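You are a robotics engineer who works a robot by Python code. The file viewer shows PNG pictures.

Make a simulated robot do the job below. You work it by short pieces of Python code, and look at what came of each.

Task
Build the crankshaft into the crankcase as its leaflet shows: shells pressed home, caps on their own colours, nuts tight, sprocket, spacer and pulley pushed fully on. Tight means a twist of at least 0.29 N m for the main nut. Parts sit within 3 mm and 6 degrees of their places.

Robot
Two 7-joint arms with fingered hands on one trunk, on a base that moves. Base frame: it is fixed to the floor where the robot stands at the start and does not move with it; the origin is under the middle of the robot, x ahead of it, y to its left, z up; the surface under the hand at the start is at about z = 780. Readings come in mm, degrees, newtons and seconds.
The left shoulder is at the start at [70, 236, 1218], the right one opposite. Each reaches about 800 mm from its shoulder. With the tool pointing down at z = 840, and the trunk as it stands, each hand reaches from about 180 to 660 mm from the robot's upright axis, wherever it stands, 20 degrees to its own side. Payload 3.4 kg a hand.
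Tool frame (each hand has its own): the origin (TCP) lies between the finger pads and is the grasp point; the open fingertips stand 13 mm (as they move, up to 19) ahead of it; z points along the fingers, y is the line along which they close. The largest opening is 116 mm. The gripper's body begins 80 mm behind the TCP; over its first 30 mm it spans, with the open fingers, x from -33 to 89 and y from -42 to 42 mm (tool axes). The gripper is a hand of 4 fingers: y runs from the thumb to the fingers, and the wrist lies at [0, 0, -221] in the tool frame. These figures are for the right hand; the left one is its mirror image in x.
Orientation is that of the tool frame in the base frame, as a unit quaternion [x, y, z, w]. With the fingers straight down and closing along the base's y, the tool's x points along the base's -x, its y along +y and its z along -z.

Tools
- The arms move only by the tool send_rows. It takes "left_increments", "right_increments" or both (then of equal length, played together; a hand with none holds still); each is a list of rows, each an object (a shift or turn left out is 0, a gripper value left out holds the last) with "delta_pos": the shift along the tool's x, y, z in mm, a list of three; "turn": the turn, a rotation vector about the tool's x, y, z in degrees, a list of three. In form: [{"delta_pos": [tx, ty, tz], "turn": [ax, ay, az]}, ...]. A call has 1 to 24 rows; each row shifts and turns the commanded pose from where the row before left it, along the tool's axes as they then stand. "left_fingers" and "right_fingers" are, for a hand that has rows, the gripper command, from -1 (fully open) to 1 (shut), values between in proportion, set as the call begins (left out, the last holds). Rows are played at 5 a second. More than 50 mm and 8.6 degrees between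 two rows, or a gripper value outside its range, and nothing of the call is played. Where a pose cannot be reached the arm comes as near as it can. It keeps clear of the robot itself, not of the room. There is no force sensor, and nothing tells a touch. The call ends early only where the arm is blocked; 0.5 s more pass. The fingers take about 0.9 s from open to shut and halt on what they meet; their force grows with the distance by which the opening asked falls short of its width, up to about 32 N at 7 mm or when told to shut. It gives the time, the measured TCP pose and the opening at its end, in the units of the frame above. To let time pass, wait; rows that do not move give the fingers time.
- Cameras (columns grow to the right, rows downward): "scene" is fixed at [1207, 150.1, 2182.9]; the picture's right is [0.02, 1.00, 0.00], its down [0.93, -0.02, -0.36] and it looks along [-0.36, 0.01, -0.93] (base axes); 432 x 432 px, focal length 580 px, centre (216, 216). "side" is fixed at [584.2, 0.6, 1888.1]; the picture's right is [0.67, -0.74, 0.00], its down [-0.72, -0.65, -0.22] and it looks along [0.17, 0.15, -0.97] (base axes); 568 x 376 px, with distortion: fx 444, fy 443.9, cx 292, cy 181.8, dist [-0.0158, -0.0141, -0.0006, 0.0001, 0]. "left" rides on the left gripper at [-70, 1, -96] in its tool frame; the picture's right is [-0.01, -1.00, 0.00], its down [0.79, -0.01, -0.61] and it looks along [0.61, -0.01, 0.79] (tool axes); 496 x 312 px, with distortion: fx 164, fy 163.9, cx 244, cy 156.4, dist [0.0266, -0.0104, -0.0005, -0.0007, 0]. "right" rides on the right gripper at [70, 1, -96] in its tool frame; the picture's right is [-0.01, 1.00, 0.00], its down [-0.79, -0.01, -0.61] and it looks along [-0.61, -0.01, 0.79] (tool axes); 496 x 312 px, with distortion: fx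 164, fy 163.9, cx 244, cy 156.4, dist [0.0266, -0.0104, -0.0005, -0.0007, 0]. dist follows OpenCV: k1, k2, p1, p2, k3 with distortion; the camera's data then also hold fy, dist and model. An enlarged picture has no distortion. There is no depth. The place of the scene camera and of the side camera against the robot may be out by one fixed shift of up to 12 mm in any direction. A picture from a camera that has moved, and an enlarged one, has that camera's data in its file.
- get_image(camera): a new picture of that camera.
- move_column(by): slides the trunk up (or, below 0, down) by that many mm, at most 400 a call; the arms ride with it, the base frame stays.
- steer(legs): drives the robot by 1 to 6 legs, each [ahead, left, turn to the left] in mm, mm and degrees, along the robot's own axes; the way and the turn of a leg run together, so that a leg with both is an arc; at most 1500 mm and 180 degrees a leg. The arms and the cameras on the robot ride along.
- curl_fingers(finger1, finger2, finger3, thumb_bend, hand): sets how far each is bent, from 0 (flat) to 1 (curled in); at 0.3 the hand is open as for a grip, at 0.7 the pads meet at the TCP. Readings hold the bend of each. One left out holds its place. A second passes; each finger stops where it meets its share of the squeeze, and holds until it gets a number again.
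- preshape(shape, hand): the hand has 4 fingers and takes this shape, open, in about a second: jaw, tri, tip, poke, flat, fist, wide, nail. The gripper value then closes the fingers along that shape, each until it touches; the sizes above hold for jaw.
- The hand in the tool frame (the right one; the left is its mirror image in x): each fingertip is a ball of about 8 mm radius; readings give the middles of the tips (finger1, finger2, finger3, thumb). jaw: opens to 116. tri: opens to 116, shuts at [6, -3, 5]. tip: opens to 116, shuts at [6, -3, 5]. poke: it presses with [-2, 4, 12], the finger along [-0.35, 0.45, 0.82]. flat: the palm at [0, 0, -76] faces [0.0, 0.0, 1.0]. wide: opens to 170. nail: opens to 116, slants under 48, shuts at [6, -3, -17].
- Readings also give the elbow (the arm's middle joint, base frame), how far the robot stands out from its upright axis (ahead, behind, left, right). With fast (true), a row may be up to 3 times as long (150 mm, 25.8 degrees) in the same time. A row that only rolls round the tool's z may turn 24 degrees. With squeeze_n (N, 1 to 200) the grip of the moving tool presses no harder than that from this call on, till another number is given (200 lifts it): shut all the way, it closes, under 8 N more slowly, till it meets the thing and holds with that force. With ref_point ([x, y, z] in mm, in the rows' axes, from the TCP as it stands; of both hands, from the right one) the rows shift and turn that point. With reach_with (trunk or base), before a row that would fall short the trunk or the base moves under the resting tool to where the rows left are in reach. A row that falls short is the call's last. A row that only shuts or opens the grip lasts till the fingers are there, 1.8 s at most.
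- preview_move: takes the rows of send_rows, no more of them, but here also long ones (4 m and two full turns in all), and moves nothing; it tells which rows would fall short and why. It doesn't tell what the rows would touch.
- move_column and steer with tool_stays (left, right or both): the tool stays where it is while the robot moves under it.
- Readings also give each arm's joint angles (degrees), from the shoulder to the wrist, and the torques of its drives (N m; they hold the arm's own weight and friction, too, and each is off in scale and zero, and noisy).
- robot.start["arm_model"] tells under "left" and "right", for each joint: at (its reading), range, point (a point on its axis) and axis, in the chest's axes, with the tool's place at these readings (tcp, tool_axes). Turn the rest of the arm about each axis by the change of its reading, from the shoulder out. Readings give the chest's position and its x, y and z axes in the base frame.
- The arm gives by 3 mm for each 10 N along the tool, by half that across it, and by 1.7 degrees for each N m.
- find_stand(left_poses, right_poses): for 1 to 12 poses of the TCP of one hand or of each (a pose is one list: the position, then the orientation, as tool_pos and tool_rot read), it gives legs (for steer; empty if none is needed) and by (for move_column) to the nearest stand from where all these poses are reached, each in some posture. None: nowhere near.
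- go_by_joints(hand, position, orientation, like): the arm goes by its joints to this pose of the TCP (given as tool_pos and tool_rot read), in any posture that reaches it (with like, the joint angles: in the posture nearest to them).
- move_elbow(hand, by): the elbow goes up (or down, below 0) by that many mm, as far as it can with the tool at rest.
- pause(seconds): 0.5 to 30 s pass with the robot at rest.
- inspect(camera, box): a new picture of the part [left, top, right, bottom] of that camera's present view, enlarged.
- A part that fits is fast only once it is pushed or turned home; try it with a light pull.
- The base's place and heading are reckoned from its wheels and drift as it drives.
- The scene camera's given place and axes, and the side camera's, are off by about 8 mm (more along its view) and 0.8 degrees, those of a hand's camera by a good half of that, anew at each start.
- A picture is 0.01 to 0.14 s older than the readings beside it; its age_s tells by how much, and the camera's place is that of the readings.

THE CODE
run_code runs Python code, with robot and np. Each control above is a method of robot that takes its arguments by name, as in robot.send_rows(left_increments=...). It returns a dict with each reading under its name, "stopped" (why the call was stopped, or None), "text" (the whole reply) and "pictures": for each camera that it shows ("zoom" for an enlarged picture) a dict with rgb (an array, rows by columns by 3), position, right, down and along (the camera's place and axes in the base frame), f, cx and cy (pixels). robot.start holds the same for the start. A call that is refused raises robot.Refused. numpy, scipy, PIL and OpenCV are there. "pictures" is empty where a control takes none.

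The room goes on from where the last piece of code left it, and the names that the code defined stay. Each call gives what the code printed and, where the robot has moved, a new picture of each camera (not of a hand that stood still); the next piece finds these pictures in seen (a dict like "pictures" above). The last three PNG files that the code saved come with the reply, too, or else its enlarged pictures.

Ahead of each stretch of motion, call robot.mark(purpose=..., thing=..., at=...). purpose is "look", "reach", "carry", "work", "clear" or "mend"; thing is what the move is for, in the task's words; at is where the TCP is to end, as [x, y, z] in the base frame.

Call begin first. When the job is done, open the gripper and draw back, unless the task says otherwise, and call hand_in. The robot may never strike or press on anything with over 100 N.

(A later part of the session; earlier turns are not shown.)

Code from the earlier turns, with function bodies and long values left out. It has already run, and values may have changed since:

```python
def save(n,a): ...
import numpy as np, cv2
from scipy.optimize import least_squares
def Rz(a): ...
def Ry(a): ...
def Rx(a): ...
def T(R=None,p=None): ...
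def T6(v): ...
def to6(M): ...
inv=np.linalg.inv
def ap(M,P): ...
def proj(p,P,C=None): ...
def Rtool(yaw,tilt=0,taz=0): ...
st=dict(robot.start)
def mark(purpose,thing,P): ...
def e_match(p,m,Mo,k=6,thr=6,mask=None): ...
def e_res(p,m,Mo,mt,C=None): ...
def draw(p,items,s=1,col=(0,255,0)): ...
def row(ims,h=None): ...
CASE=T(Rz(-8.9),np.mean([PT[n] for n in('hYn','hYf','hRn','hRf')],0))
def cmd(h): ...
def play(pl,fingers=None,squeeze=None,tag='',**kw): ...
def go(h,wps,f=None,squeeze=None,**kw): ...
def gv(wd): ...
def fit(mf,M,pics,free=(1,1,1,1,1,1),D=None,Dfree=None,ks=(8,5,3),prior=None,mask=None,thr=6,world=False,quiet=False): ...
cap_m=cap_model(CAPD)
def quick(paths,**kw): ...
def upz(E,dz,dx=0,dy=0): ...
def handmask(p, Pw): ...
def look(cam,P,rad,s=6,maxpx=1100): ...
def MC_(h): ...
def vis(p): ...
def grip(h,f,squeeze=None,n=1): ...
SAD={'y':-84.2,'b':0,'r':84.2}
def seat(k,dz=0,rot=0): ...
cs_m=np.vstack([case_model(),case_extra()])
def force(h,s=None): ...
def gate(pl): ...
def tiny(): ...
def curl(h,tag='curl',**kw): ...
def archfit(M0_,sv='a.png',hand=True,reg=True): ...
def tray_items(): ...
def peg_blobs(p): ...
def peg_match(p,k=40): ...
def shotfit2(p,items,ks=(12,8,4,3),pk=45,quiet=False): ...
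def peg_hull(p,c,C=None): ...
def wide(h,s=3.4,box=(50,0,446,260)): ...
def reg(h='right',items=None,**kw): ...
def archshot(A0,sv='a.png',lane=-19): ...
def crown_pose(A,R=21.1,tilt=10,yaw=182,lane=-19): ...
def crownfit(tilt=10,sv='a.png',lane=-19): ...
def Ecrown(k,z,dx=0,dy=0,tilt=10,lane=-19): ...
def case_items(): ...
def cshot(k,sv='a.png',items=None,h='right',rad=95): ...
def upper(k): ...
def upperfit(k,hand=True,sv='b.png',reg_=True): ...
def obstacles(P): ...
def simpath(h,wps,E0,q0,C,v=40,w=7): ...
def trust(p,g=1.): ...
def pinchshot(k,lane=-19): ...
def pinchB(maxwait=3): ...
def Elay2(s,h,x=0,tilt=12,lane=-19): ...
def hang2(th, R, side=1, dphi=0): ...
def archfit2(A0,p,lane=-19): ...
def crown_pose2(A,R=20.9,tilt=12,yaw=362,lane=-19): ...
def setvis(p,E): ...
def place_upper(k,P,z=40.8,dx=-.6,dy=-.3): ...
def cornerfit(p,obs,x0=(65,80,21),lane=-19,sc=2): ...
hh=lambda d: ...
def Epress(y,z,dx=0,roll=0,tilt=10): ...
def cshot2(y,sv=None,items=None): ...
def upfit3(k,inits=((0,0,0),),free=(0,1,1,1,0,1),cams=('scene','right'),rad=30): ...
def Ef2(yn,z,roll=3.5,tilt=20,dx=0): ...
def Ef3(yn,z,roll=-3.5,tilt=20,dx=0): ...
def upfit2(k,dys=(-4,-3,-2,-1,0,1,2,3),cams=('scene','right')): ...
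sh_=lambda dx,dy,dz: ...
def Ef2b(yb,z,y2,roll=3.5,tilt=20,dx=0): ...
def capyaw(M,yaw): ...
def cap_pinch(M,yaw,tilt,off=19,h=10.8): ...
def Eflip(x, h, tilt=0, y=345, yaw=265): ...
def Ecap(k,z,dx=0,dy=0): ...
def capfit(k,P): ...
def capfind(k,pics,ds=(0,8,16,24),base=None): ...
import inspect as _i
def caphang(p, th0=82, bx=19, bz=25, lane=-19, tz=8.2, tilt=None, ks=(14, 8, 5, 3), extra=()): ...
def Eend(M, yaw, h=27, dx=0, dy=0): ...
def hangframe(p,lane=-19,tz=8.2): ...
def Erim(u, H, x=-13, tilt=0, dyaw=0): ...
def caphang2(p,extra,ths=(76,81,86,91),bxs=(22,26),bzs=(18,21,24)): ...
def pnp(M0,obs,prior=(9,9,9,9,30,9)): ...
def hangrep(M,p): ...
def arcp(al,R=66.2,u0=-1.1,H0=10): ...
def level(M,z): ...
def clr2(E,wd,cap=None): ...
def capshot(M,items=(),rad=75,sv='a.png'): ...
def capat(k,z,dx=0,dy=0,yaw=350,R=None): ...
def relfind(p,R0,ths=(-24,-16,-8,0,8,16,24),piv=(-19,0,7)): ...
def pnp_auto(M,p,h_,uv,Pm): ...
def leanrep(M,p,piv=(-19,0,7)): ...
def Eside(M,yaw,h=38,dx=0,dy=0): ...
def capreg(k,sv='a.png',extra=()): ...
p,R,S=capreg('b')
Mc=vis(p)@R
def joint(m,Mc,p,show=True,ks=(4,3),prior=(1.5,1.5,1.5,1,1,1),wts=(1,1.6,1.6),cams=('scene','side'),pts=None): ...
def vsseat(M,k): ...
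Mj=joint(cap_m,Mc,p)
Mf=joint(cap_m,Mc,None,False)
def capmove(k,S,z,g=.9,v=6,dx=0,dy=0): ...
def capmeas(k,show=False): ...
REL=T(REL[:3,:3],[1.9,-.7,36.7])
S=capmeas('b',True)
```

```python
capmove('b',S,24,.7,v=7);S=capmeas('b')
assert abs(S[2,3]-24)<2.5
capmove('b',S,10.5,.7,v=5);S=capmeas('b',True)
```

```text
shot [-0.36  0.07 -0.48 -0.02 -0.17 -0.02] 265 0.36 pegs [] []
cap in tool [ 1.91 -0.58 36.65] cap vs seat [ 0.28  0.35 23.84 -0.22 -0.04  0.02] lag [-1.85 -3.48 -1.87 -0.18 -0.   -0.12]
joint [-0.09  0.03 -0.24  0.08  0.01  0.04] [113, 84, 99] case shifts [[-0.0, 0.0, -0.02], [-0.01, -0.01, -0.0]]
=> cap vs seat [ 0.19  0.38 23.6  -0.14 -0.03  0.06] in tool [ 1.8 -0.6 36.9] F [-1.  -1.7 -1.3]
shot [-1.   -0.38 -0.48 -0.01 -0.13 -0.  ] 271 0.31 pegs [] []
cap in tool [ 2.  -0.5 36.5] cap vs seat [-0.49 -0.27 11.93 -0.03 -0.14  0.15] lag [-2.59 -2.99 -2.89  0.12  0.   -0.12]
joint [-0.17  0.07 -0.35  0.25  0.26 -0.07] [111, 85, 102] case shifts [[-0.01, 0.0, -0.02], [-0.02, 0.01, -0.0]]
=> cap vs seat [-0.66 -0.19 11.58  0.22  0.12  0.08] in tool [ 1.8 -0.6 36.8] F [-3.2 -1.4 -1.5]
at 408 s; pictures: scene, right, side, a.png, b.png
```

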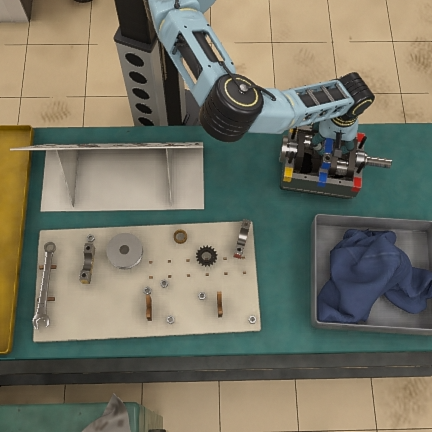

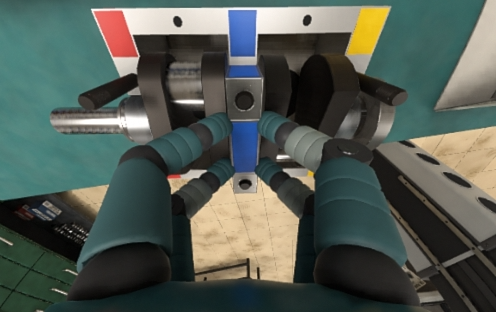

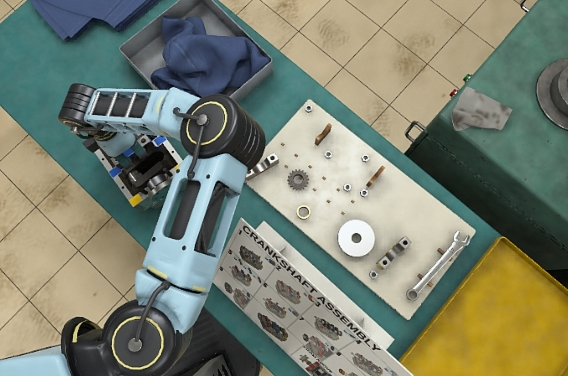

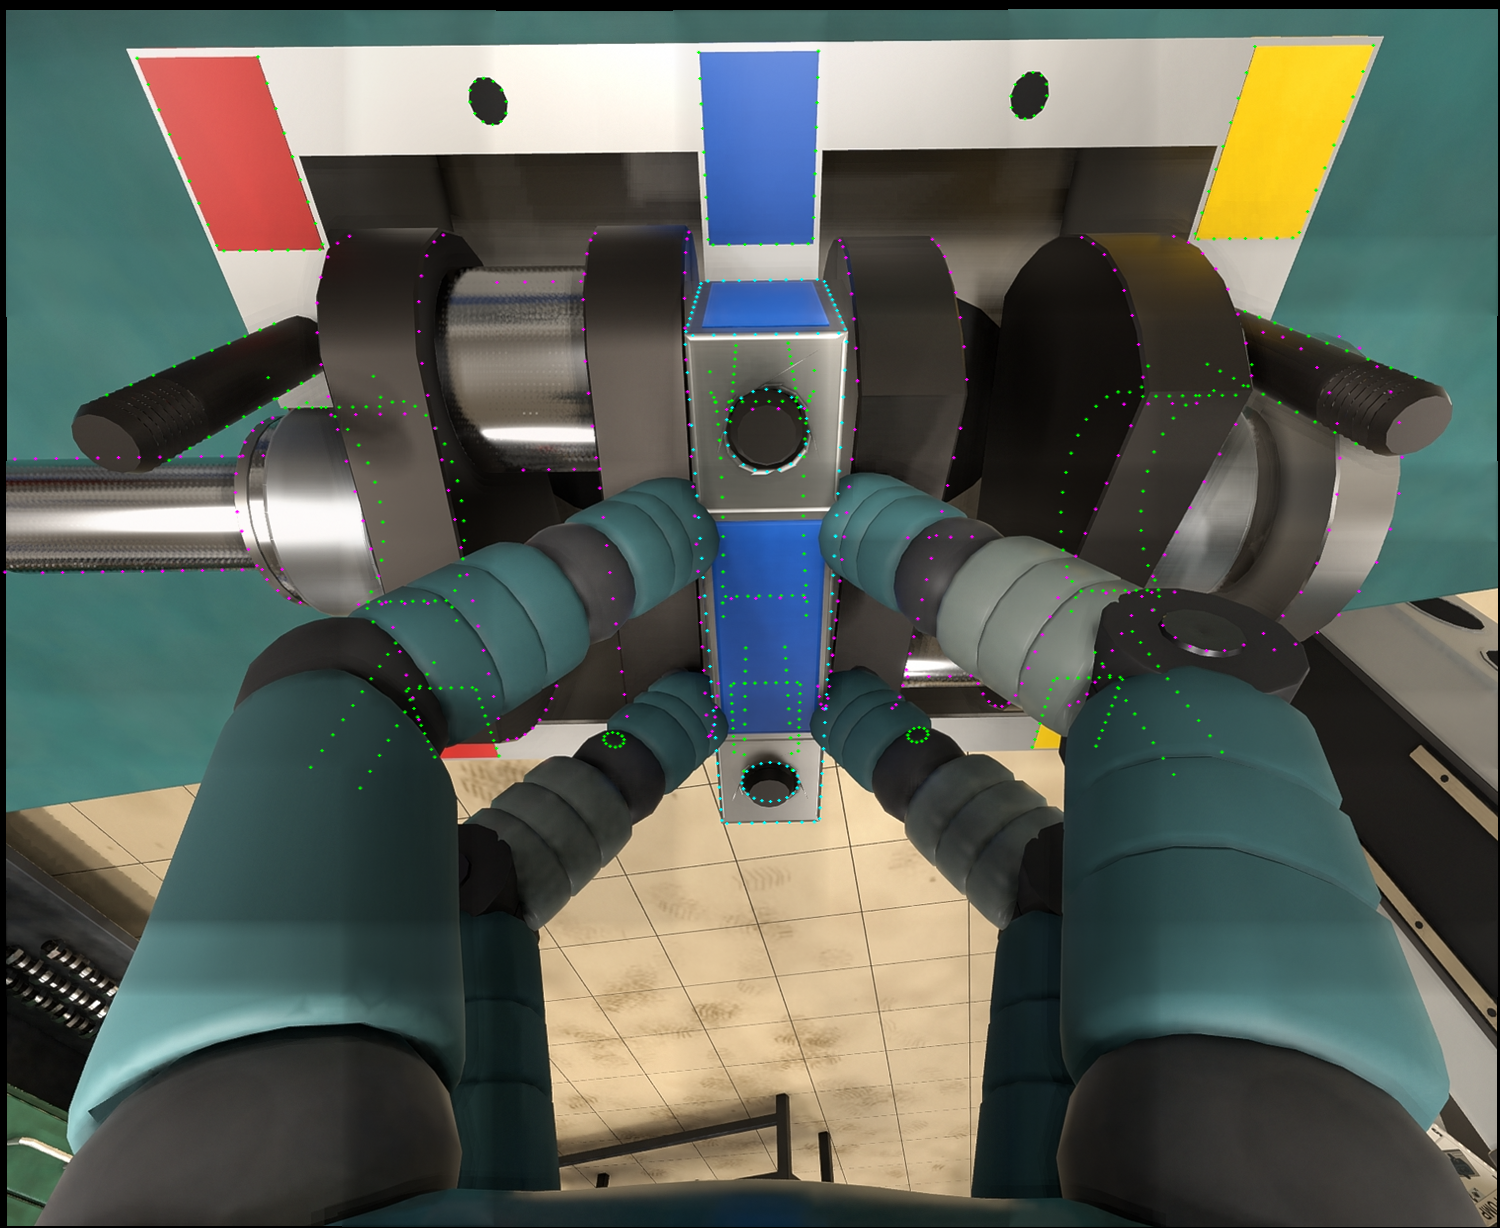

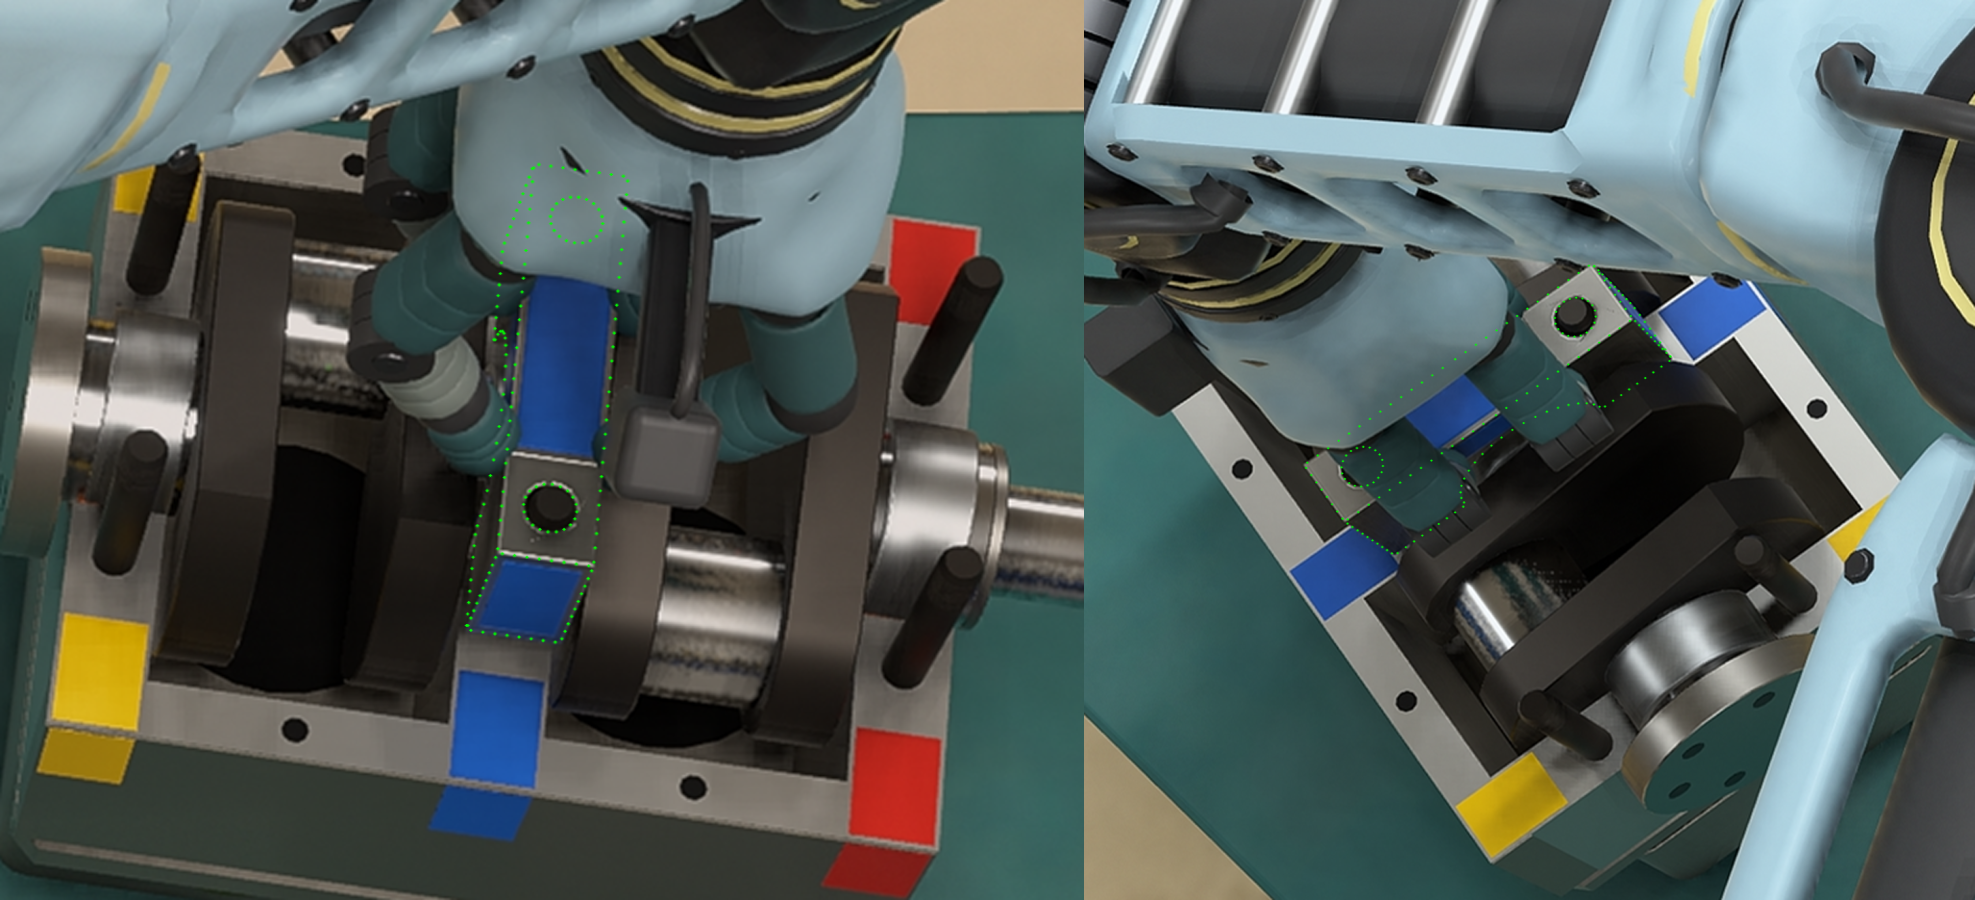

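```python
capmove('b',S,9.3,.5,v=3)
grip('right',gv(26),n=1);print(st['right_fingertips'])
def seated(k,show=True):
    p=cshot2(SAD[k]);Mc=CASE@T(None,[0,SAD[k],0])
    Mc=fit(cap_m,Mc,[p],ks=(12,8,5,3),prior=[1,1,3,1,1,1],mask=handmask,quiet=True);Mj=joint(cap_m,Mc,p,show);print('cap vs seat',to6(vsseat(Mj,k)))
    if show: save('a.png',draw(p,[(cap_m,Mj)]))
    return p,Mj
p,Mj=seated('b')
```

```text
[[19.1, 19.1, 4.4], [-19.8, 18.9, 5.1], [-18.9, -17.8, 3.3], [18.7, -17.2, 4.1]]
shot [ 0.58  0.45  0.1  -0.02 -0.08 -0.06] 314 0.33 pegs [] []
tips [[17.2, -18.9, 42.8], [-21.7, -18.9, 42.6], [-21.0, 17.8, 43.6], [16.6, 17.4, 42.3]] lag [-2.84 -3.02 -3.75  0.27 -0.03 -0.23]
joint [-0.18  0.26 -0.6   0.48  0.25 -0.06] [120, 102, 93] case shifts [[0.0, 0.01, -0.03], [-0.03, 0.01, 0.01]]
cap vs seat [-0.02 -0.25 -0.04  0.5   0.    0.32]
at 410 s; pictures: scene, right, side, b.png, a.png
```

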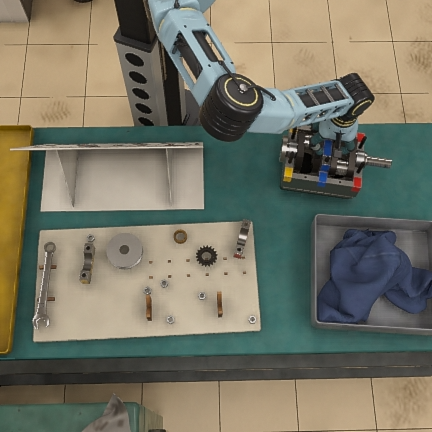

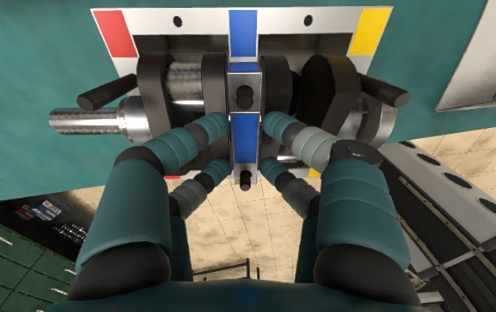

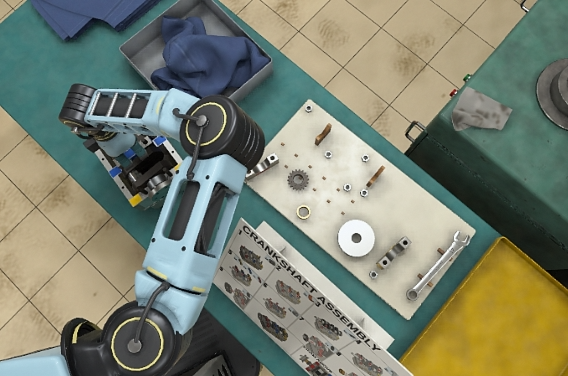

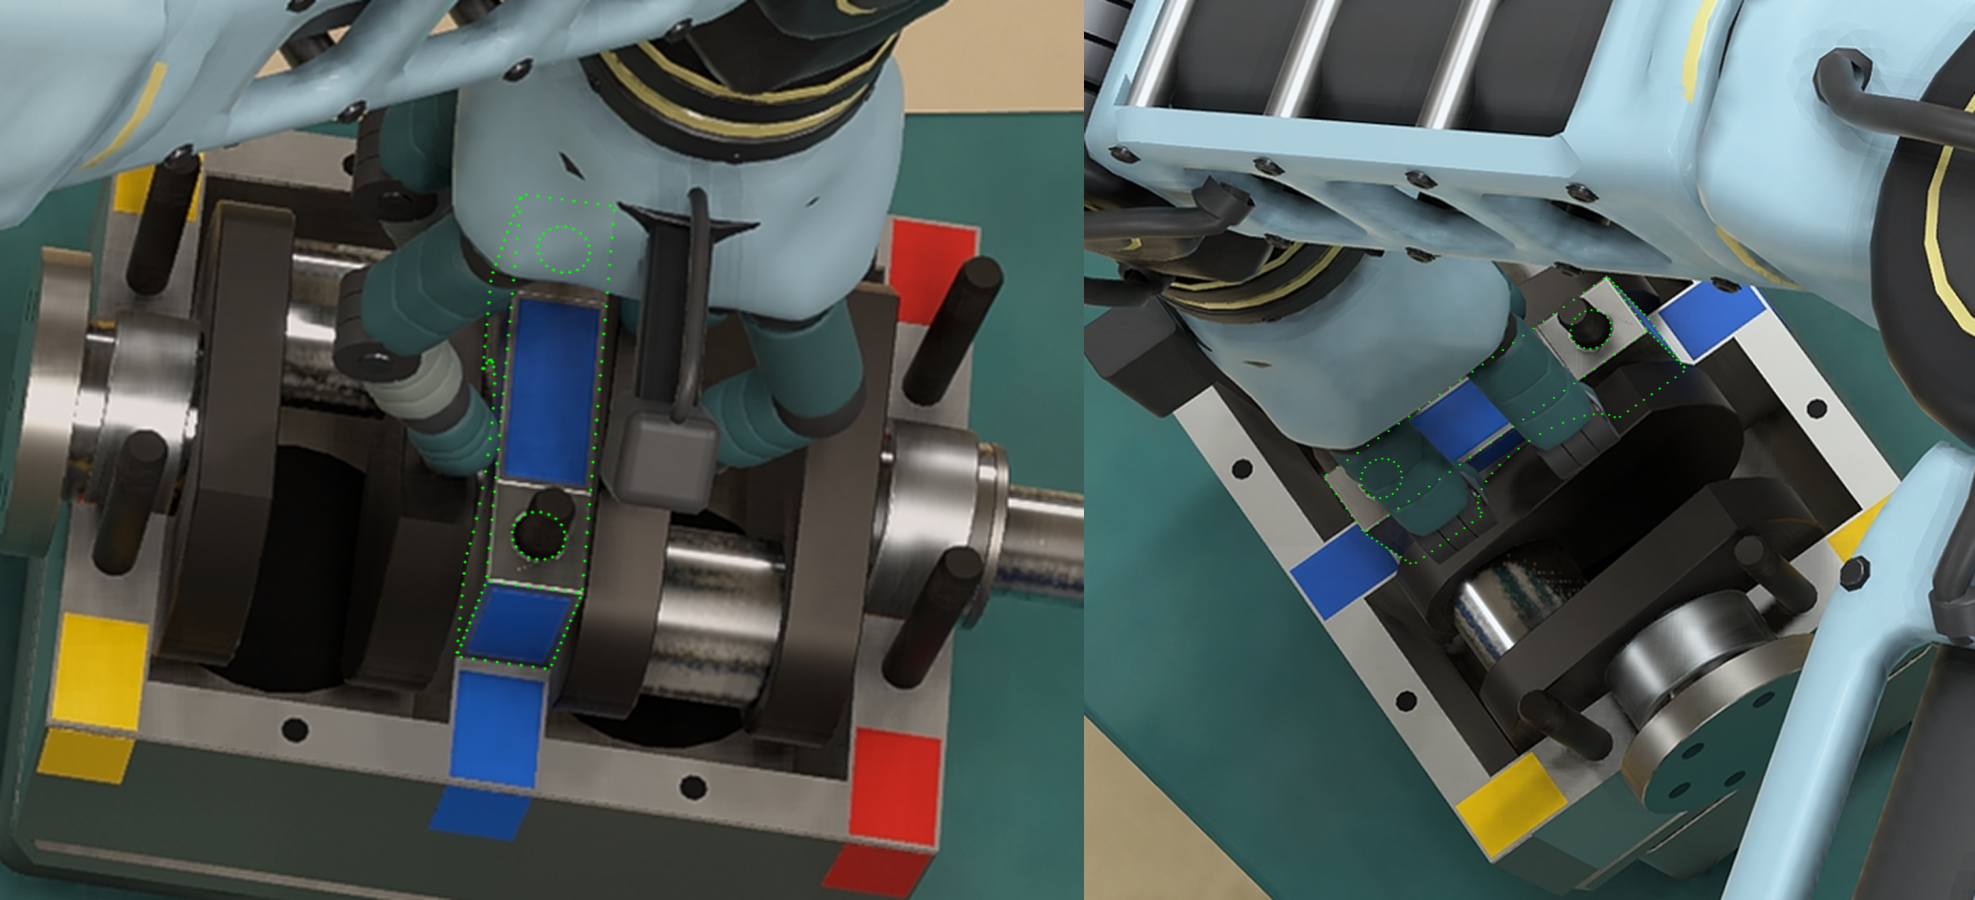

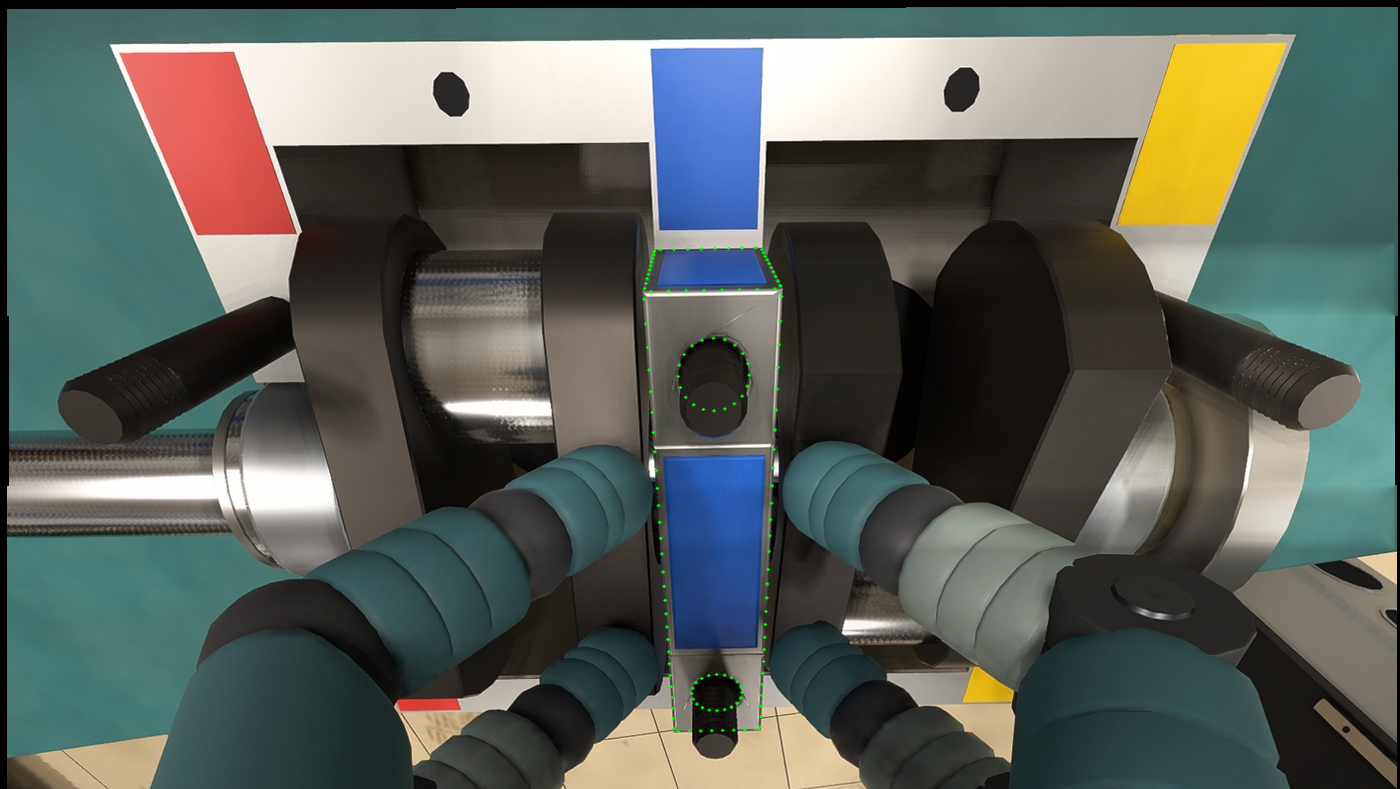

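```python
CAPS_ON=['b']
import linecache,re
ks=sorted([k for k in linecache.cache if re.match(r'code\d+',k)],key=lambda k:int(k[4:]))
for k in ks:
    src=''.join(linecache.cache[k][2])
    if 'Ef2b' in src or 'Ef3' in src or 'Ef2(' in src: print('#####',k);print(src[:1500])
tiny()
```

```text
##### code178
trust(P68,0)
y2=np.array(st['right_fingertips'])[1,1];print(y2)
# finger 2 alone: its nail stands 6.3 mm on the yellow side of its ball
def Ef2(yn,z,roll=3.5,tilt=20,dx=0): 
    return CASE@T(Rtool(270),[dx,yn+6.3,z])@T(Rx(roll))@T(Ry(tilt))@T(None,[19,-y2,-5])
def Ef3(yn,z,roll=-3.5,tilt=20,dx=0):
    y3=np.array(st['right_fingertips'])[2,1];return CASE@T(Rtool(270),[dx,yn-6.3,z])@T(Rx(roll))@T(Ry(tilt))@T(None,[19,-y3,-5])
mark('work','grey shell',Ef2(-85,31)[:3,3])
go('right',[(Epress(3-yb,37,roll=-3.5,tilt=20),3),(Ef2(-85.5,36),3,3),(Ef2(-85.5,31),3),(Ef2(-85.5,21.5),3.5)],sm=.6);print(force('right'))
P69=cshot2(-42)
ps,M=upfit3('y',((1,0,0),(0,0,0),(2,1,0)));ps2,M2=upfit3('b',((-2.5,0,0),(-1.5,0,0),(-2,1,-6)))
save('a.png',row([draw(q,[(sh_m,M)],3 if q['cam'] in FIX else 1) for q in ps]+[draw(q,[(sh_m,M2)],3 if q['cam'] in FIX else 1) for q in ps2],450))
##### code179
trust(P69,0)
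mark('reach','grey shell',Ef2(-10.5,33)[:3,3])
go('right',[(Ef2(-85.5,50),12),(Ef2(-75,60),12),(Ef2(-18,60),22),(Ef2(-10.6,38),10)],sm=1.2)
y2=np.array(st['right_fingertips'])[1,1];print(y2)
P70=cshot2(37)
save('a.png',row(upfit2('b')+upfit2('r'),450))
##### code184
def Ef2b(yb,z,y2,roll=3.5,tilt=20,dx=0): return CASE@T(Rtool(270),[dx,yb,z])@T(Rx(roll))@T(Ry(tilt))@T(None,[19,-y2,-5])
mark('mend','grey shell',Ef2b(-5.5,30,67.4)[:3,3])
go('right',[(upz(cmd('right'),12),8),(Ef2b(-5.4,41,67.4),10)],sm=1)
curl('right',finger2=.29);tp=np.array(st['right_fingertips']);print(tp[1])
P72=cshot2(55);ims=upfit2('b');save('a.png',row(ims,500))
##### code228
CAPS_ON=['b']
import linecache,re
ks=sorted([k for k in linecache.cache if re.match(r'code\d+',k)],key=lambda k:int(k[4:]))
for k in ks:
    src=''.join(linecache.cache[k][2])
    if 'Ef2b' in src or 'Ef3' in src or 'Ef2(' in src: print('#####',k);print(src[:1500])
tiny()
at 410 s; pictures: z.png
```

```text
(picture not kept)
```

```python
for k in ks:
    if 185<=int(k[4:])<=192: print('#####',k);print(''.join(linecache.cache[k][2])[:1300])
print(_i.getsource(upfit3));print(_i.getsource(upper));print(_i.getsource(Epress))
ims=upfit2('y',cams=('scene','side','right'));ims2=upfit2('r',cams=('scene','right'));save('a.png',row(ims+ims2,380))
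```

```text
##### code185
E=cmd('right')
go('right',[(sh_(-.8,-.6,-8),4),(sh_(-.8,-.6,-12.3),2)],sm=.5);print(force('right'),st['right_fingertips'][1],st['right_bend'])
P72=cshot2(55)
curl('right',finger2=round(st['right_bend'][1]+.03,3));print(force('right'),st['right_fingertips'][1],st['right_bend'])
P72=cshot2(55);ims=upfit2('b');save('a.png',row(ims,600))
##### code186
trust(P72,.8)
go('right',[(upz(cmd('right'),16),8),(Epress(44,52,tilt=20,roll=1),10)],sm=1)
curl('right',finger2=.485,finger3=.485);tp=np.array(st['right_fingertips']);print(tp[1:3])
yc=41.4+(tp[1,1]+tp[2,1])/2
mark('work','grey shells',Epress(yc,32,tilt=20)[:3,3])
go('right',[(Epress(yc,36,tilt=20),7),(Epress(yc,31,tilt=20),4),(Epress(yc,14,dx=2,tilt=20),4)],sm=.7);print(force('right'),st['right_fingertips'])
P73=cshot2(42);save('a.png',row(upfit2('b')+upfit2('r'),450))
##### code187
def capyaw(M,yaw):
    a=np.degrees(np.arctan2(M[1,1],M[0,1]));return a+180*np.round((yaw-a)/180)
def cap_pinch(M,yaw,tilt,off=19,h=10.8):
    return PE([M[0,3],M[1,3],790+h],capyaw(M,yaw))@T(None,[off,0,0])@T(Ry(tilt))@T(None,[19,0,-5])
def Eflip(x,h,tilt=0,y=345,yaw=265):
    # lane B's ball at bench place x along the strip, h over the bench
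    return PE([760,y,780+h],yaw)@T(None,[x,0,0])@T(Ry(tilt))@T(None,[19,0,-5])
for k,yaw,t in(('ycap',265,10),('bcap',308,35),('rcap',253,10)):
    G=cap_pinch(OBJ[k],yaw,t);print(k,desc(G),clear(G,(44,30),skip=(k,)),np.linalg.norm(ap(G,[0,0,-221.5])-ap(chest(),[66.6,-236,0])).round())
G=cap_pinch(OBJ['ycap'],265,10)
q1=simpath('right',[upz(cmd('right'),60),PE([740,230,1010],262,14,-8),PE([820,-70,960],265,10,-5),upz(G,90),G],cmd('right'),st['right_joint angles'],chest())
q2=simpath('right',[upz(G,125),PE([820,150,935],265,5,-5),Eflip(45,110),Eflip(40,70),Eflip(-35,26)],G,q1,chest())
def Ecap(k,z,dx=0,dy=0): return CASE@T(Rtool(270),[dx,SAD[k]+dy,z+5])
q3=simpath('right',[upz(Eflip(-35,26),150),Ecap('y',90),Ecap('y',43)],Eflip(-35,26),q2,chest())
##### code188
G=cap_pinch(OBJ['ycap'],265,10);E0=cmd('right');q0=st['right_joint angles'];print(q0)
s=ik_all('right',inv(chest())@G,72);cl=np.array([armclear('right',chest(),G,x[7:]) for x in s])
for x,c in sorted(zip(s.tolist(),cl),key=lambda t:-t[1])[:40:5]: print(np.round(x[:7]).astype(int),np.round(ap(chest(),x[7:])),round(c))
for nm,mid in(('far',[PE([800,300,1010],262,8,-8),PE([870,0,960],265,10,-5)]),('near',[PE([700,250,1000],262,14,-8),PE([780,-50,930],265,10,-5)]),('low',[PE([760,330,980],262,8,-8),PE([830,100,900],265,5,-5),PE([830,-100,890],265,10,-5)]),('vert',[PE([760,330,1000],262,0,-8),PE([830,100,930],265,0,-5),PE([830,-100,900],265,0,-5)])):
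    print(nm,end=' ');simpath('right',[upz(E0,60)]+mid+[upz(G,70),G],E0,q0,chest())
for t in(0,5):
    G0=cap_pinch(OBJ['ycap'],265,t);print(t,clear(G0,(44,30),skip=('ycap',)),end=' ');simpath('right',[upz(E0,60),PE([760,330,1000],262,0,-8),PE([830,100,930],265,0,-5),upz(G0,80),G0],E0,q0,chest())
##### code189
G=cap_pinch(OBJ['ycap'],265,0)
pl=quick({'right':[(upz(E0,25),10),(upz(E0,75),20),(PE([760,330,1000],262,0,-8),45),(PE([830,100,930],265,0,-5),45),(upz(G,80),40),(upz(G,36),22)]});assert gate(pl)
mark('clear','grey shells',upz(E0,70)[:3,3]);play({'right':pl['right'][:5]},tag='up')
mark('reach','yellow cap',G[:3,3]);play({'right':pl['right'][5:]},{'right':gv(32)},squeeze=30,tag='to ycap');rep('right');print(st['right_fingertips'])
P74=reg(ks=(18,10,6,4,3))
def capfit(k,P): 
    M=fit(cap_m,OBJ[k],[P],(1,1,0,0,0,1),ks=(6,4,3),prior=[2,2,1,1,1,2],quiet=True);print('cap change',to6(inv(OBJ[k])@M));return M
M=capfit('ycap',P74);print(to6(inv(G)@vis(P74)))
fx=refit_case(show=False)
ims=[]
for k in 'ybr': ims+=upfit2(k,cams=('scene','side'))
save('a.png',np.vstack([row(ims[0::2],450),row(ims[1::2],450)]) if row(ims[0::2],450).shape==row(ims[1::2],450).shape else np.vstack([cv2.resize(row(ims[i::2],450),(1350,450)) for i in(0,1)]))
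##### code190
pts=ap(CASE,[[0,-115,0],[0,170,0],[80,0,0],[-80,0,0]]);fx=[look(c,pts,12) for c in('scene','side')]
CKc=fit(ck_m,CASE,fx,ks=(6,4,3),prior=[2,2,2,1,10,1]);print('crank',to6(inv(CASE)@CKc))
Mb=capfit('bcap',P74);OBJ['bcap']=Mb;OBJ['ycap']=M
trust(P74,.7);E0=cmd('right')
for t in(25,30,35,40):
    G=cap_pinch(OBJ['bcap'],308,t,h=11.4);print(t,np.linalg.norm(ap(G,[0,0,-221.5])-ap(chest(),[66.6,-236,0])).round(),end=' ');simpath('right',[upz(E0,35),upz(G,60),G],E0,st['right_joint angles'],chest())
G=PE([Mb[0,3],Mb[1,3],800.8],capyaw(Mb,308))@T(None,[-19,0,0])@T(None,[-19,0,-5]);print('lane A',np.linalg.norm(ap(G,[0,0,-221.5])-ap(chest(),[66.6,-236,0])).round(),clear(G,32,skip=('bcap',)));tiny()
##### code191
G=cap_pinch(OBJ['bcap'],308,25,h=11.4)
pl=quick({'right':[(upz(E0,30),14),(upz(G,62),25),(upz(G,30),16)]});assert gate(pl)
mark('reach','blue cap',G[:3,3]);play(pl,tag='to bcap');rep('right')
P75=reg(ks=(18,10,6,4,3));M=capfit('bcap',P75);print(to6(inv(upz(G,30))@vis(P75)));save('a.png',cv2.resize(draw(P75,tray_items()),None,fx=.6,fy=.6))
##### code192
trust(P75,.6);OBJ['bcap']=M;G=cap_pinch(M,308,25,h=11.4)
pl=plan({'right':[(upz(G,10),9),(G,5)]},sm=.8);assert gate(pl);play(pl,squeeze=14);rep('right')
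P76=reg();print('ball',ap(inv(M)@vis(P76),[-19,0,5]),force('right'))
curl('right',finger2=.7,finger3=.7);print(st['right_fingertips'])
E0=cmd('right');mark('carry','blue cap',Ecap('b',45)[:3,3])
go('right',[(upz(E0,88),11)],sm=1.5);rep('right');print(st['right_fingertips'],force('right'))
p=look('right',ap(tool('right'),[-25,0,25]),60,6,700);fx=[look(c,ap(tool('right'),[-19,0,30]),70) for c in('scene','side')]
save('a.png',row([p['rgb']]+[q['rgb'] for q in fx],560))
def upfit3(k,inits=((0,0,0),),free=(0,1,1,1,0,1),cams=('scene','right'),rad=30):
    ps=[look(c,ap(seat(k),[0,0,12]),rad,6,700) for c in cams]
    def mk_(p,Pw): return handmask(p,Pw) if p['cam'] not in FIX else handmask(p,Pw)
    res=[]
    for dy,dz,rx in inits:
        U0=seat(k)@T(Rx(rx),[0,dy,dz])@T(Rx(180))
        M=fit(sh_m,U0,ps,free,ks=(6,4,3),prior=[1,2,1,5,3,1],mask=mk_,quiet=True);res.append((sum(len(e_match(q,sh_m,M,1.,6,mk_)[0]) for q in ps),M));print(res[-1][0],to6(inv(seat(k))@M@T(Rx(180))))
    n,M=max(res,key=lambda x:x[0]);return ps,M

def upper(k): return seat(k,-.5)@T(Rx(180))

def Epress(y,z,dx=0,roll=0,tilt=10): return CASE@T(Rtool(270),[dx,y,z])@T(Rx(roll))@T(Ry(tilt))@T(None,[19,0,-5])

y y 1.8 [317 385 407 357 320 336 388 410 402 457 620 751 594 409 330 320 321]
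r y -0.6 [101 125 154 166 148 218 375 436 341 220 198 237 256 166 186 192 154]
at 410 s; pictures: a.png
```

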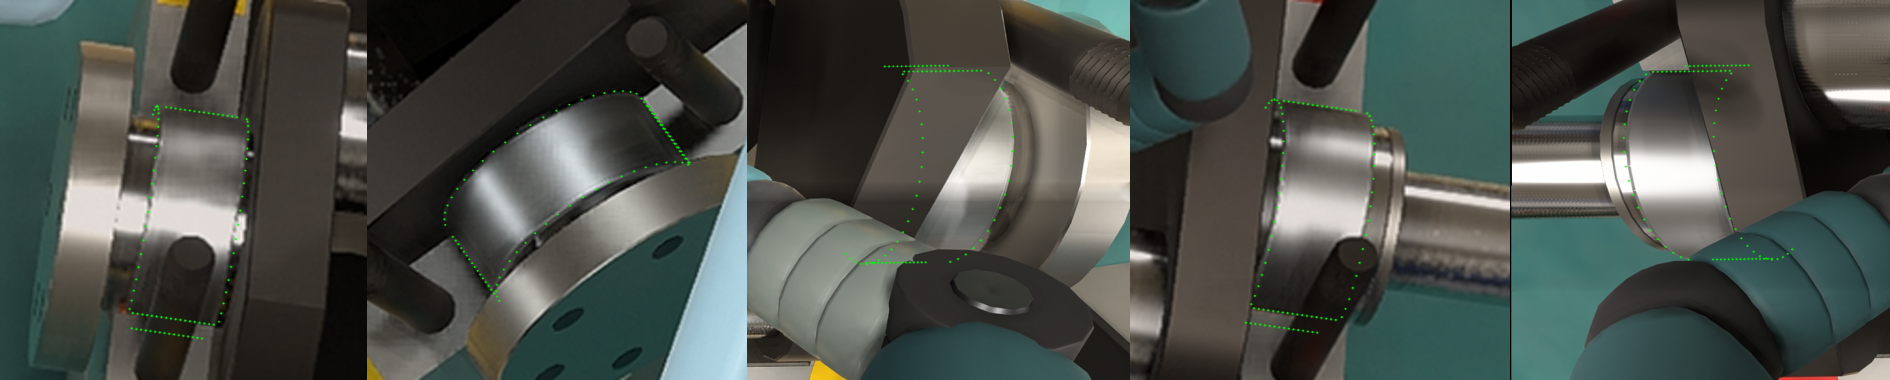

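```python
trust(p,.8)
def Ef3b(yb,z,y3,roll=-3.5,tilt=10,dx=0): return CASE@T(Rtool(270),[dx,yb,z])@T(Rx(roll))@T(Ry(tilt))@T(None,[19,-y3,-5])
Ec=cmd('right');mark('reach','grey shell',Ef3b(-81.3,31,-67.4)[:3,3])
pl=quick({'right':[(upz(Ec,26),12),(Ef3b(-60,72,-67.4),28),(Ef3b(-81.5,62,-67.4),16)]},sm=1.2);assert gate(pl);play(pl)
curl('right',finger3=.29);tp=np.array(st['right_fingertips']);print(tp)
go('right',[(Ef3b(-82,41,tp[2,1]),10)],sm=1)
P83=cshot2(-100,'a.png')
```

```text
right 10 rows; min leaf 175 max err 0.0 end [ 104   70 -127  134 -107   80   54] [ 676.  109. 1304.] margin [ 65  72  20  10  57  35 118]
[[ 19.1  20.5   4.8]
 [-19.   21.    4.8]
 [-18.5 -61.2   5.4]
 [ 19.1 -21.4   3.8]]
shot [-0.84 -0.01 -1.07 -0.1   0.06 -0.01] 206 0.24 pegs [] []
tips [[36.2, -163.1, 53.4], [-1.3, -163.9, 46.7], [-1.1, -75.0, 41.5], [36.1, -121.2, 51.5]] lag [-1.17 -0.08 -0.61 -0.45  0.12  0.07]
at 416 s; pictures: scene, right, side, a.png
```

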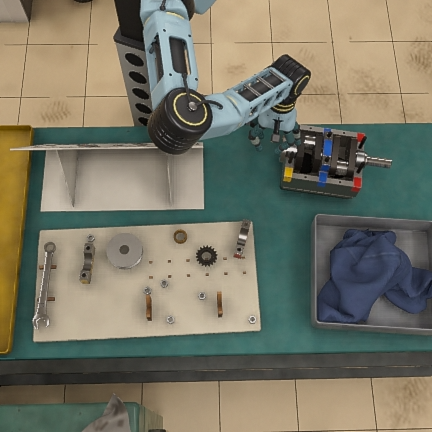

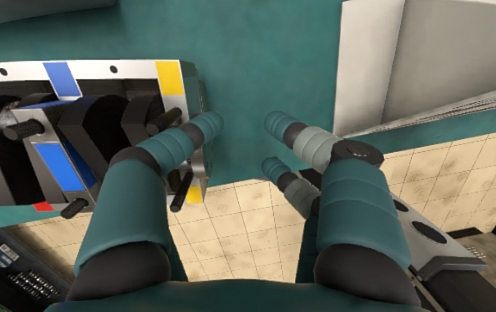

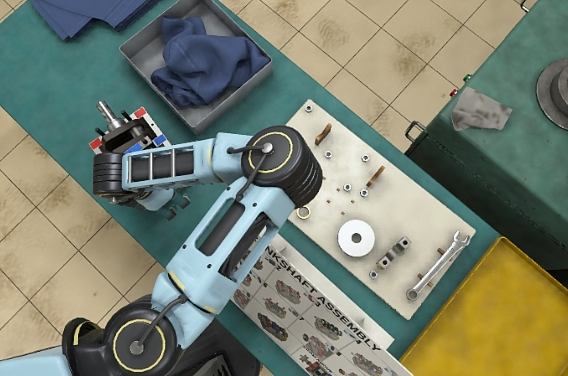

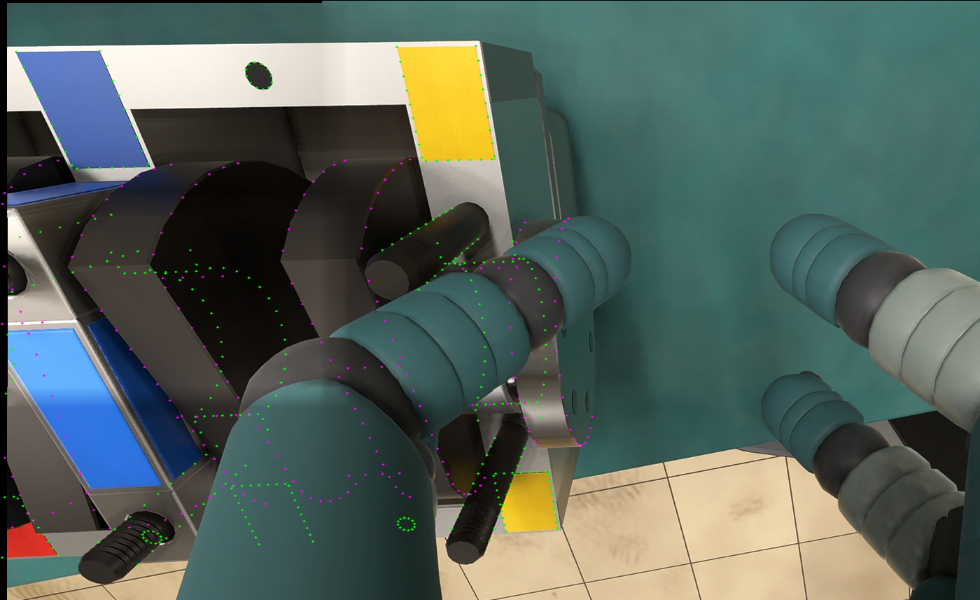

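```python
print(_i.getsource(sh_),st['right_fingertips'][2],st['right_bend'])
E=cmd('right');mark('work','grey shell',sh_(.8,-5.8,-12)[:3,3])
go('right',[(sh_(.8,-5.6,-2),4),(sh_(.8,-5.6,-8),4)],sm=.6)
P83=cshot2(-100)
t=ap(inv(CASE)@vis(P83),np.array(st['right_fingertips'])[2]);print(t)
tiny()
```

```text
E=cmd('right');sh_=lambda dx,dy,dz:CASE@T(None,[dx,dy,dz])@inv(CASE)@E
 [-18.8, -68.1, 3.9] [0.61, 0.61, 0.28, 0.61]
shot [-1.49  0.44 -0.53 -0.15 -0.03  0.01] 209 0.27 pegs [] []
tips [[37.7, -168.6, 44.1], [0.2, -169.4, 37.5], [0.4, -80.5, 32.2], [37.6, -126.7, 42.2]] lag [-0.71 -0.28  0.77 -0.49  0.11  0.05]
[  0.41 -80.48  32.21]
at 417 s; pictures: scene, right, side, z.png
```

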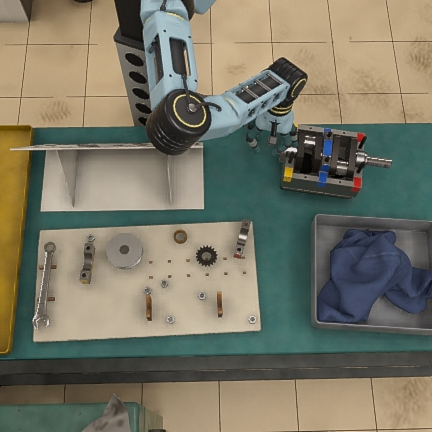

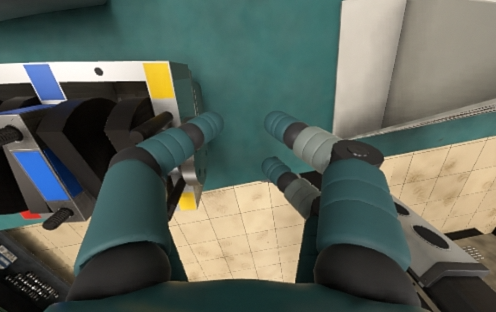

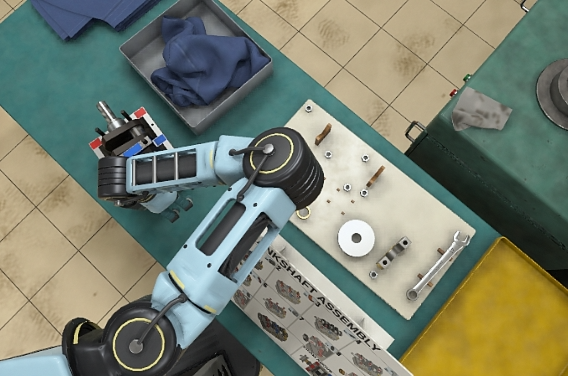

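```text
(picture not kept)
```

```python
go('right',[(sh_(.6,-5.6,-11.6),2)],sm=.5);print(force('right').round(1),st['right_fingertips'][2],st['right_bend'])
P83=cshot2(-100);ims0=upfit2('y',cams=('scene',))
curl('right',finger3=round(st['right_bend'][2]+.027,3));print(force('right').round(1),st['right_fingertips'][2],st['right_bend'])
P83=cshot2(-100);ims=upfit2('y',cams=('scene',));save('a.png',row(ims0+ims,600))
```

```text
[-0.4  1.3  0.6  0.3  0.1 -0. ] [-18.8, -68.1, 3.9] [0.61, 0.61, 0.28, 0.61]
shot [-0.34 -0.05 -0.77 -0.12  0.03  0.03] 209 0.26 pegs [] []
tips [[37.9, -167.9, 41.5], [0.4, -168.8, 34.9], [0.6, -79.8, 29.7], [37.8, -126.0, 39.6]] lag [-0.13 -0.86 -0.22 -0.47  0.09  0.07]
y y 1.8 [ 45  47  43  38  52  70  64  55  57  99 107 116  95 107 105  89  89]
[ 0.1 -0.2 -0.4 -0.1  0.   0. ] [-18.3, -66.4, 3.7] [0.61, 0.61, 0.3, 0.61]
shot [-0.3  -0.01 -0.79 -0.14  0.04  0.01] 201 0.27 pegs [] []
tips [[38.1, -168.4, 41.4], [0.6, -169.3, 34.7], [1.3, -82.0, 29.9], [38.0, -126.6, 39.4]] lag [ 0.05 -0.35  0.02 -0.49  0.1   0.05]
y y 3.8 [ 46  47  45  39  56  70  74  67  72 119 127 114  98 140 147 149 128]
at 419 s; pictures: scene, side, a.png
```

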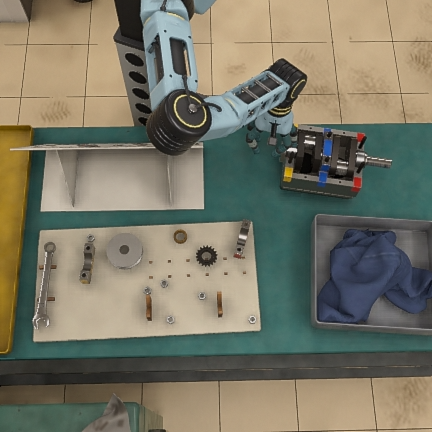

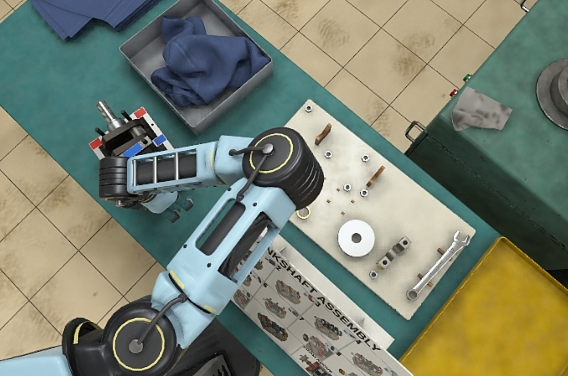

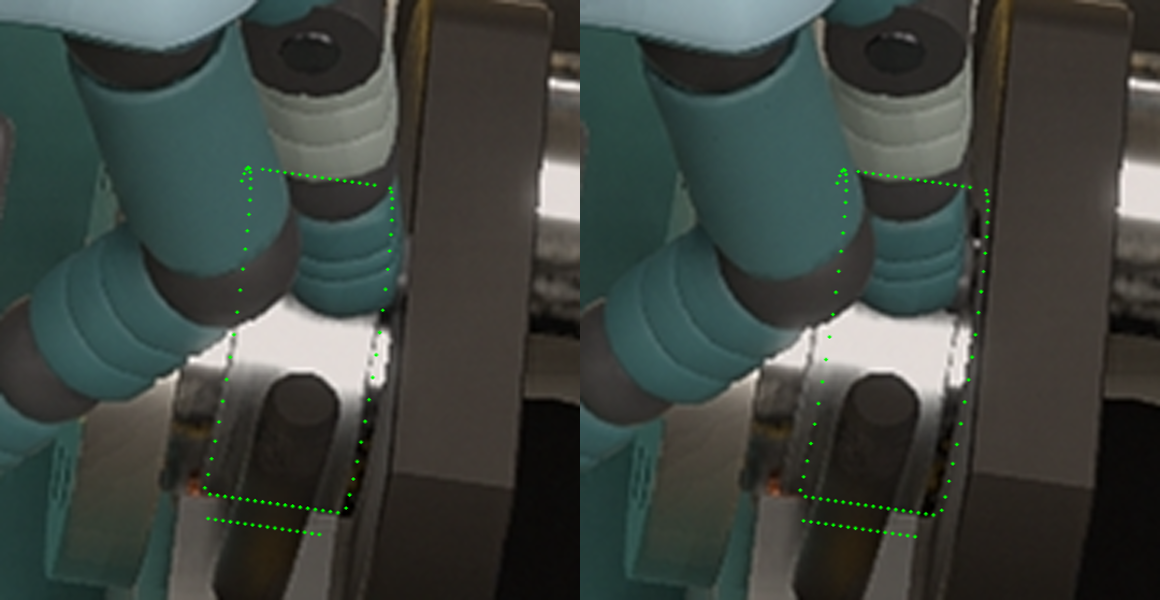

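```python
def shedge(k,cam='scene',angs=range(20,75,5),ret=False):
    q=look(cam,ap(seat(k),[0,0,12]),36,6,700);g=cv2.GaussianBlur(q['rgb'].astype(np.float32).mean(2),(0,0),.7);ys=np.arange(-15,15,.1);rows_=[]
    for a in angs:
        Pw=ap(CASE,np.c_[np.full(len(ys),23.4*np.sin(np.radians(a))),SAD[k]+ys,np.full(len(ys),23.4*np.cos(np.radians(a)))]);u=proj(q,Pw).astype(np.float32)
        rows_.append(cv2.remap(q['rgb'],u[None,:,0],u[None,:,1],cv2.INTER_CUBIC)[0])
    im=cv2.resize(np.array(rows_),(1200,330),interpolation=cv2.INTER_LINEAR)
    for y in(-9,9): cv2.line(im,(int((y+15)*40),0),(int((y+15)*40),330),(0,255,0),1)
    for y in range(-14,15): cv2.line(im,(int((y+15)*40),0),(int((y+15)*40),10),(255,0,0),1)
    return im
save('a.png',np.vstack([shedge('y'),shedge('r')]))
```

```text
at 419 s; pictures: a.png
```

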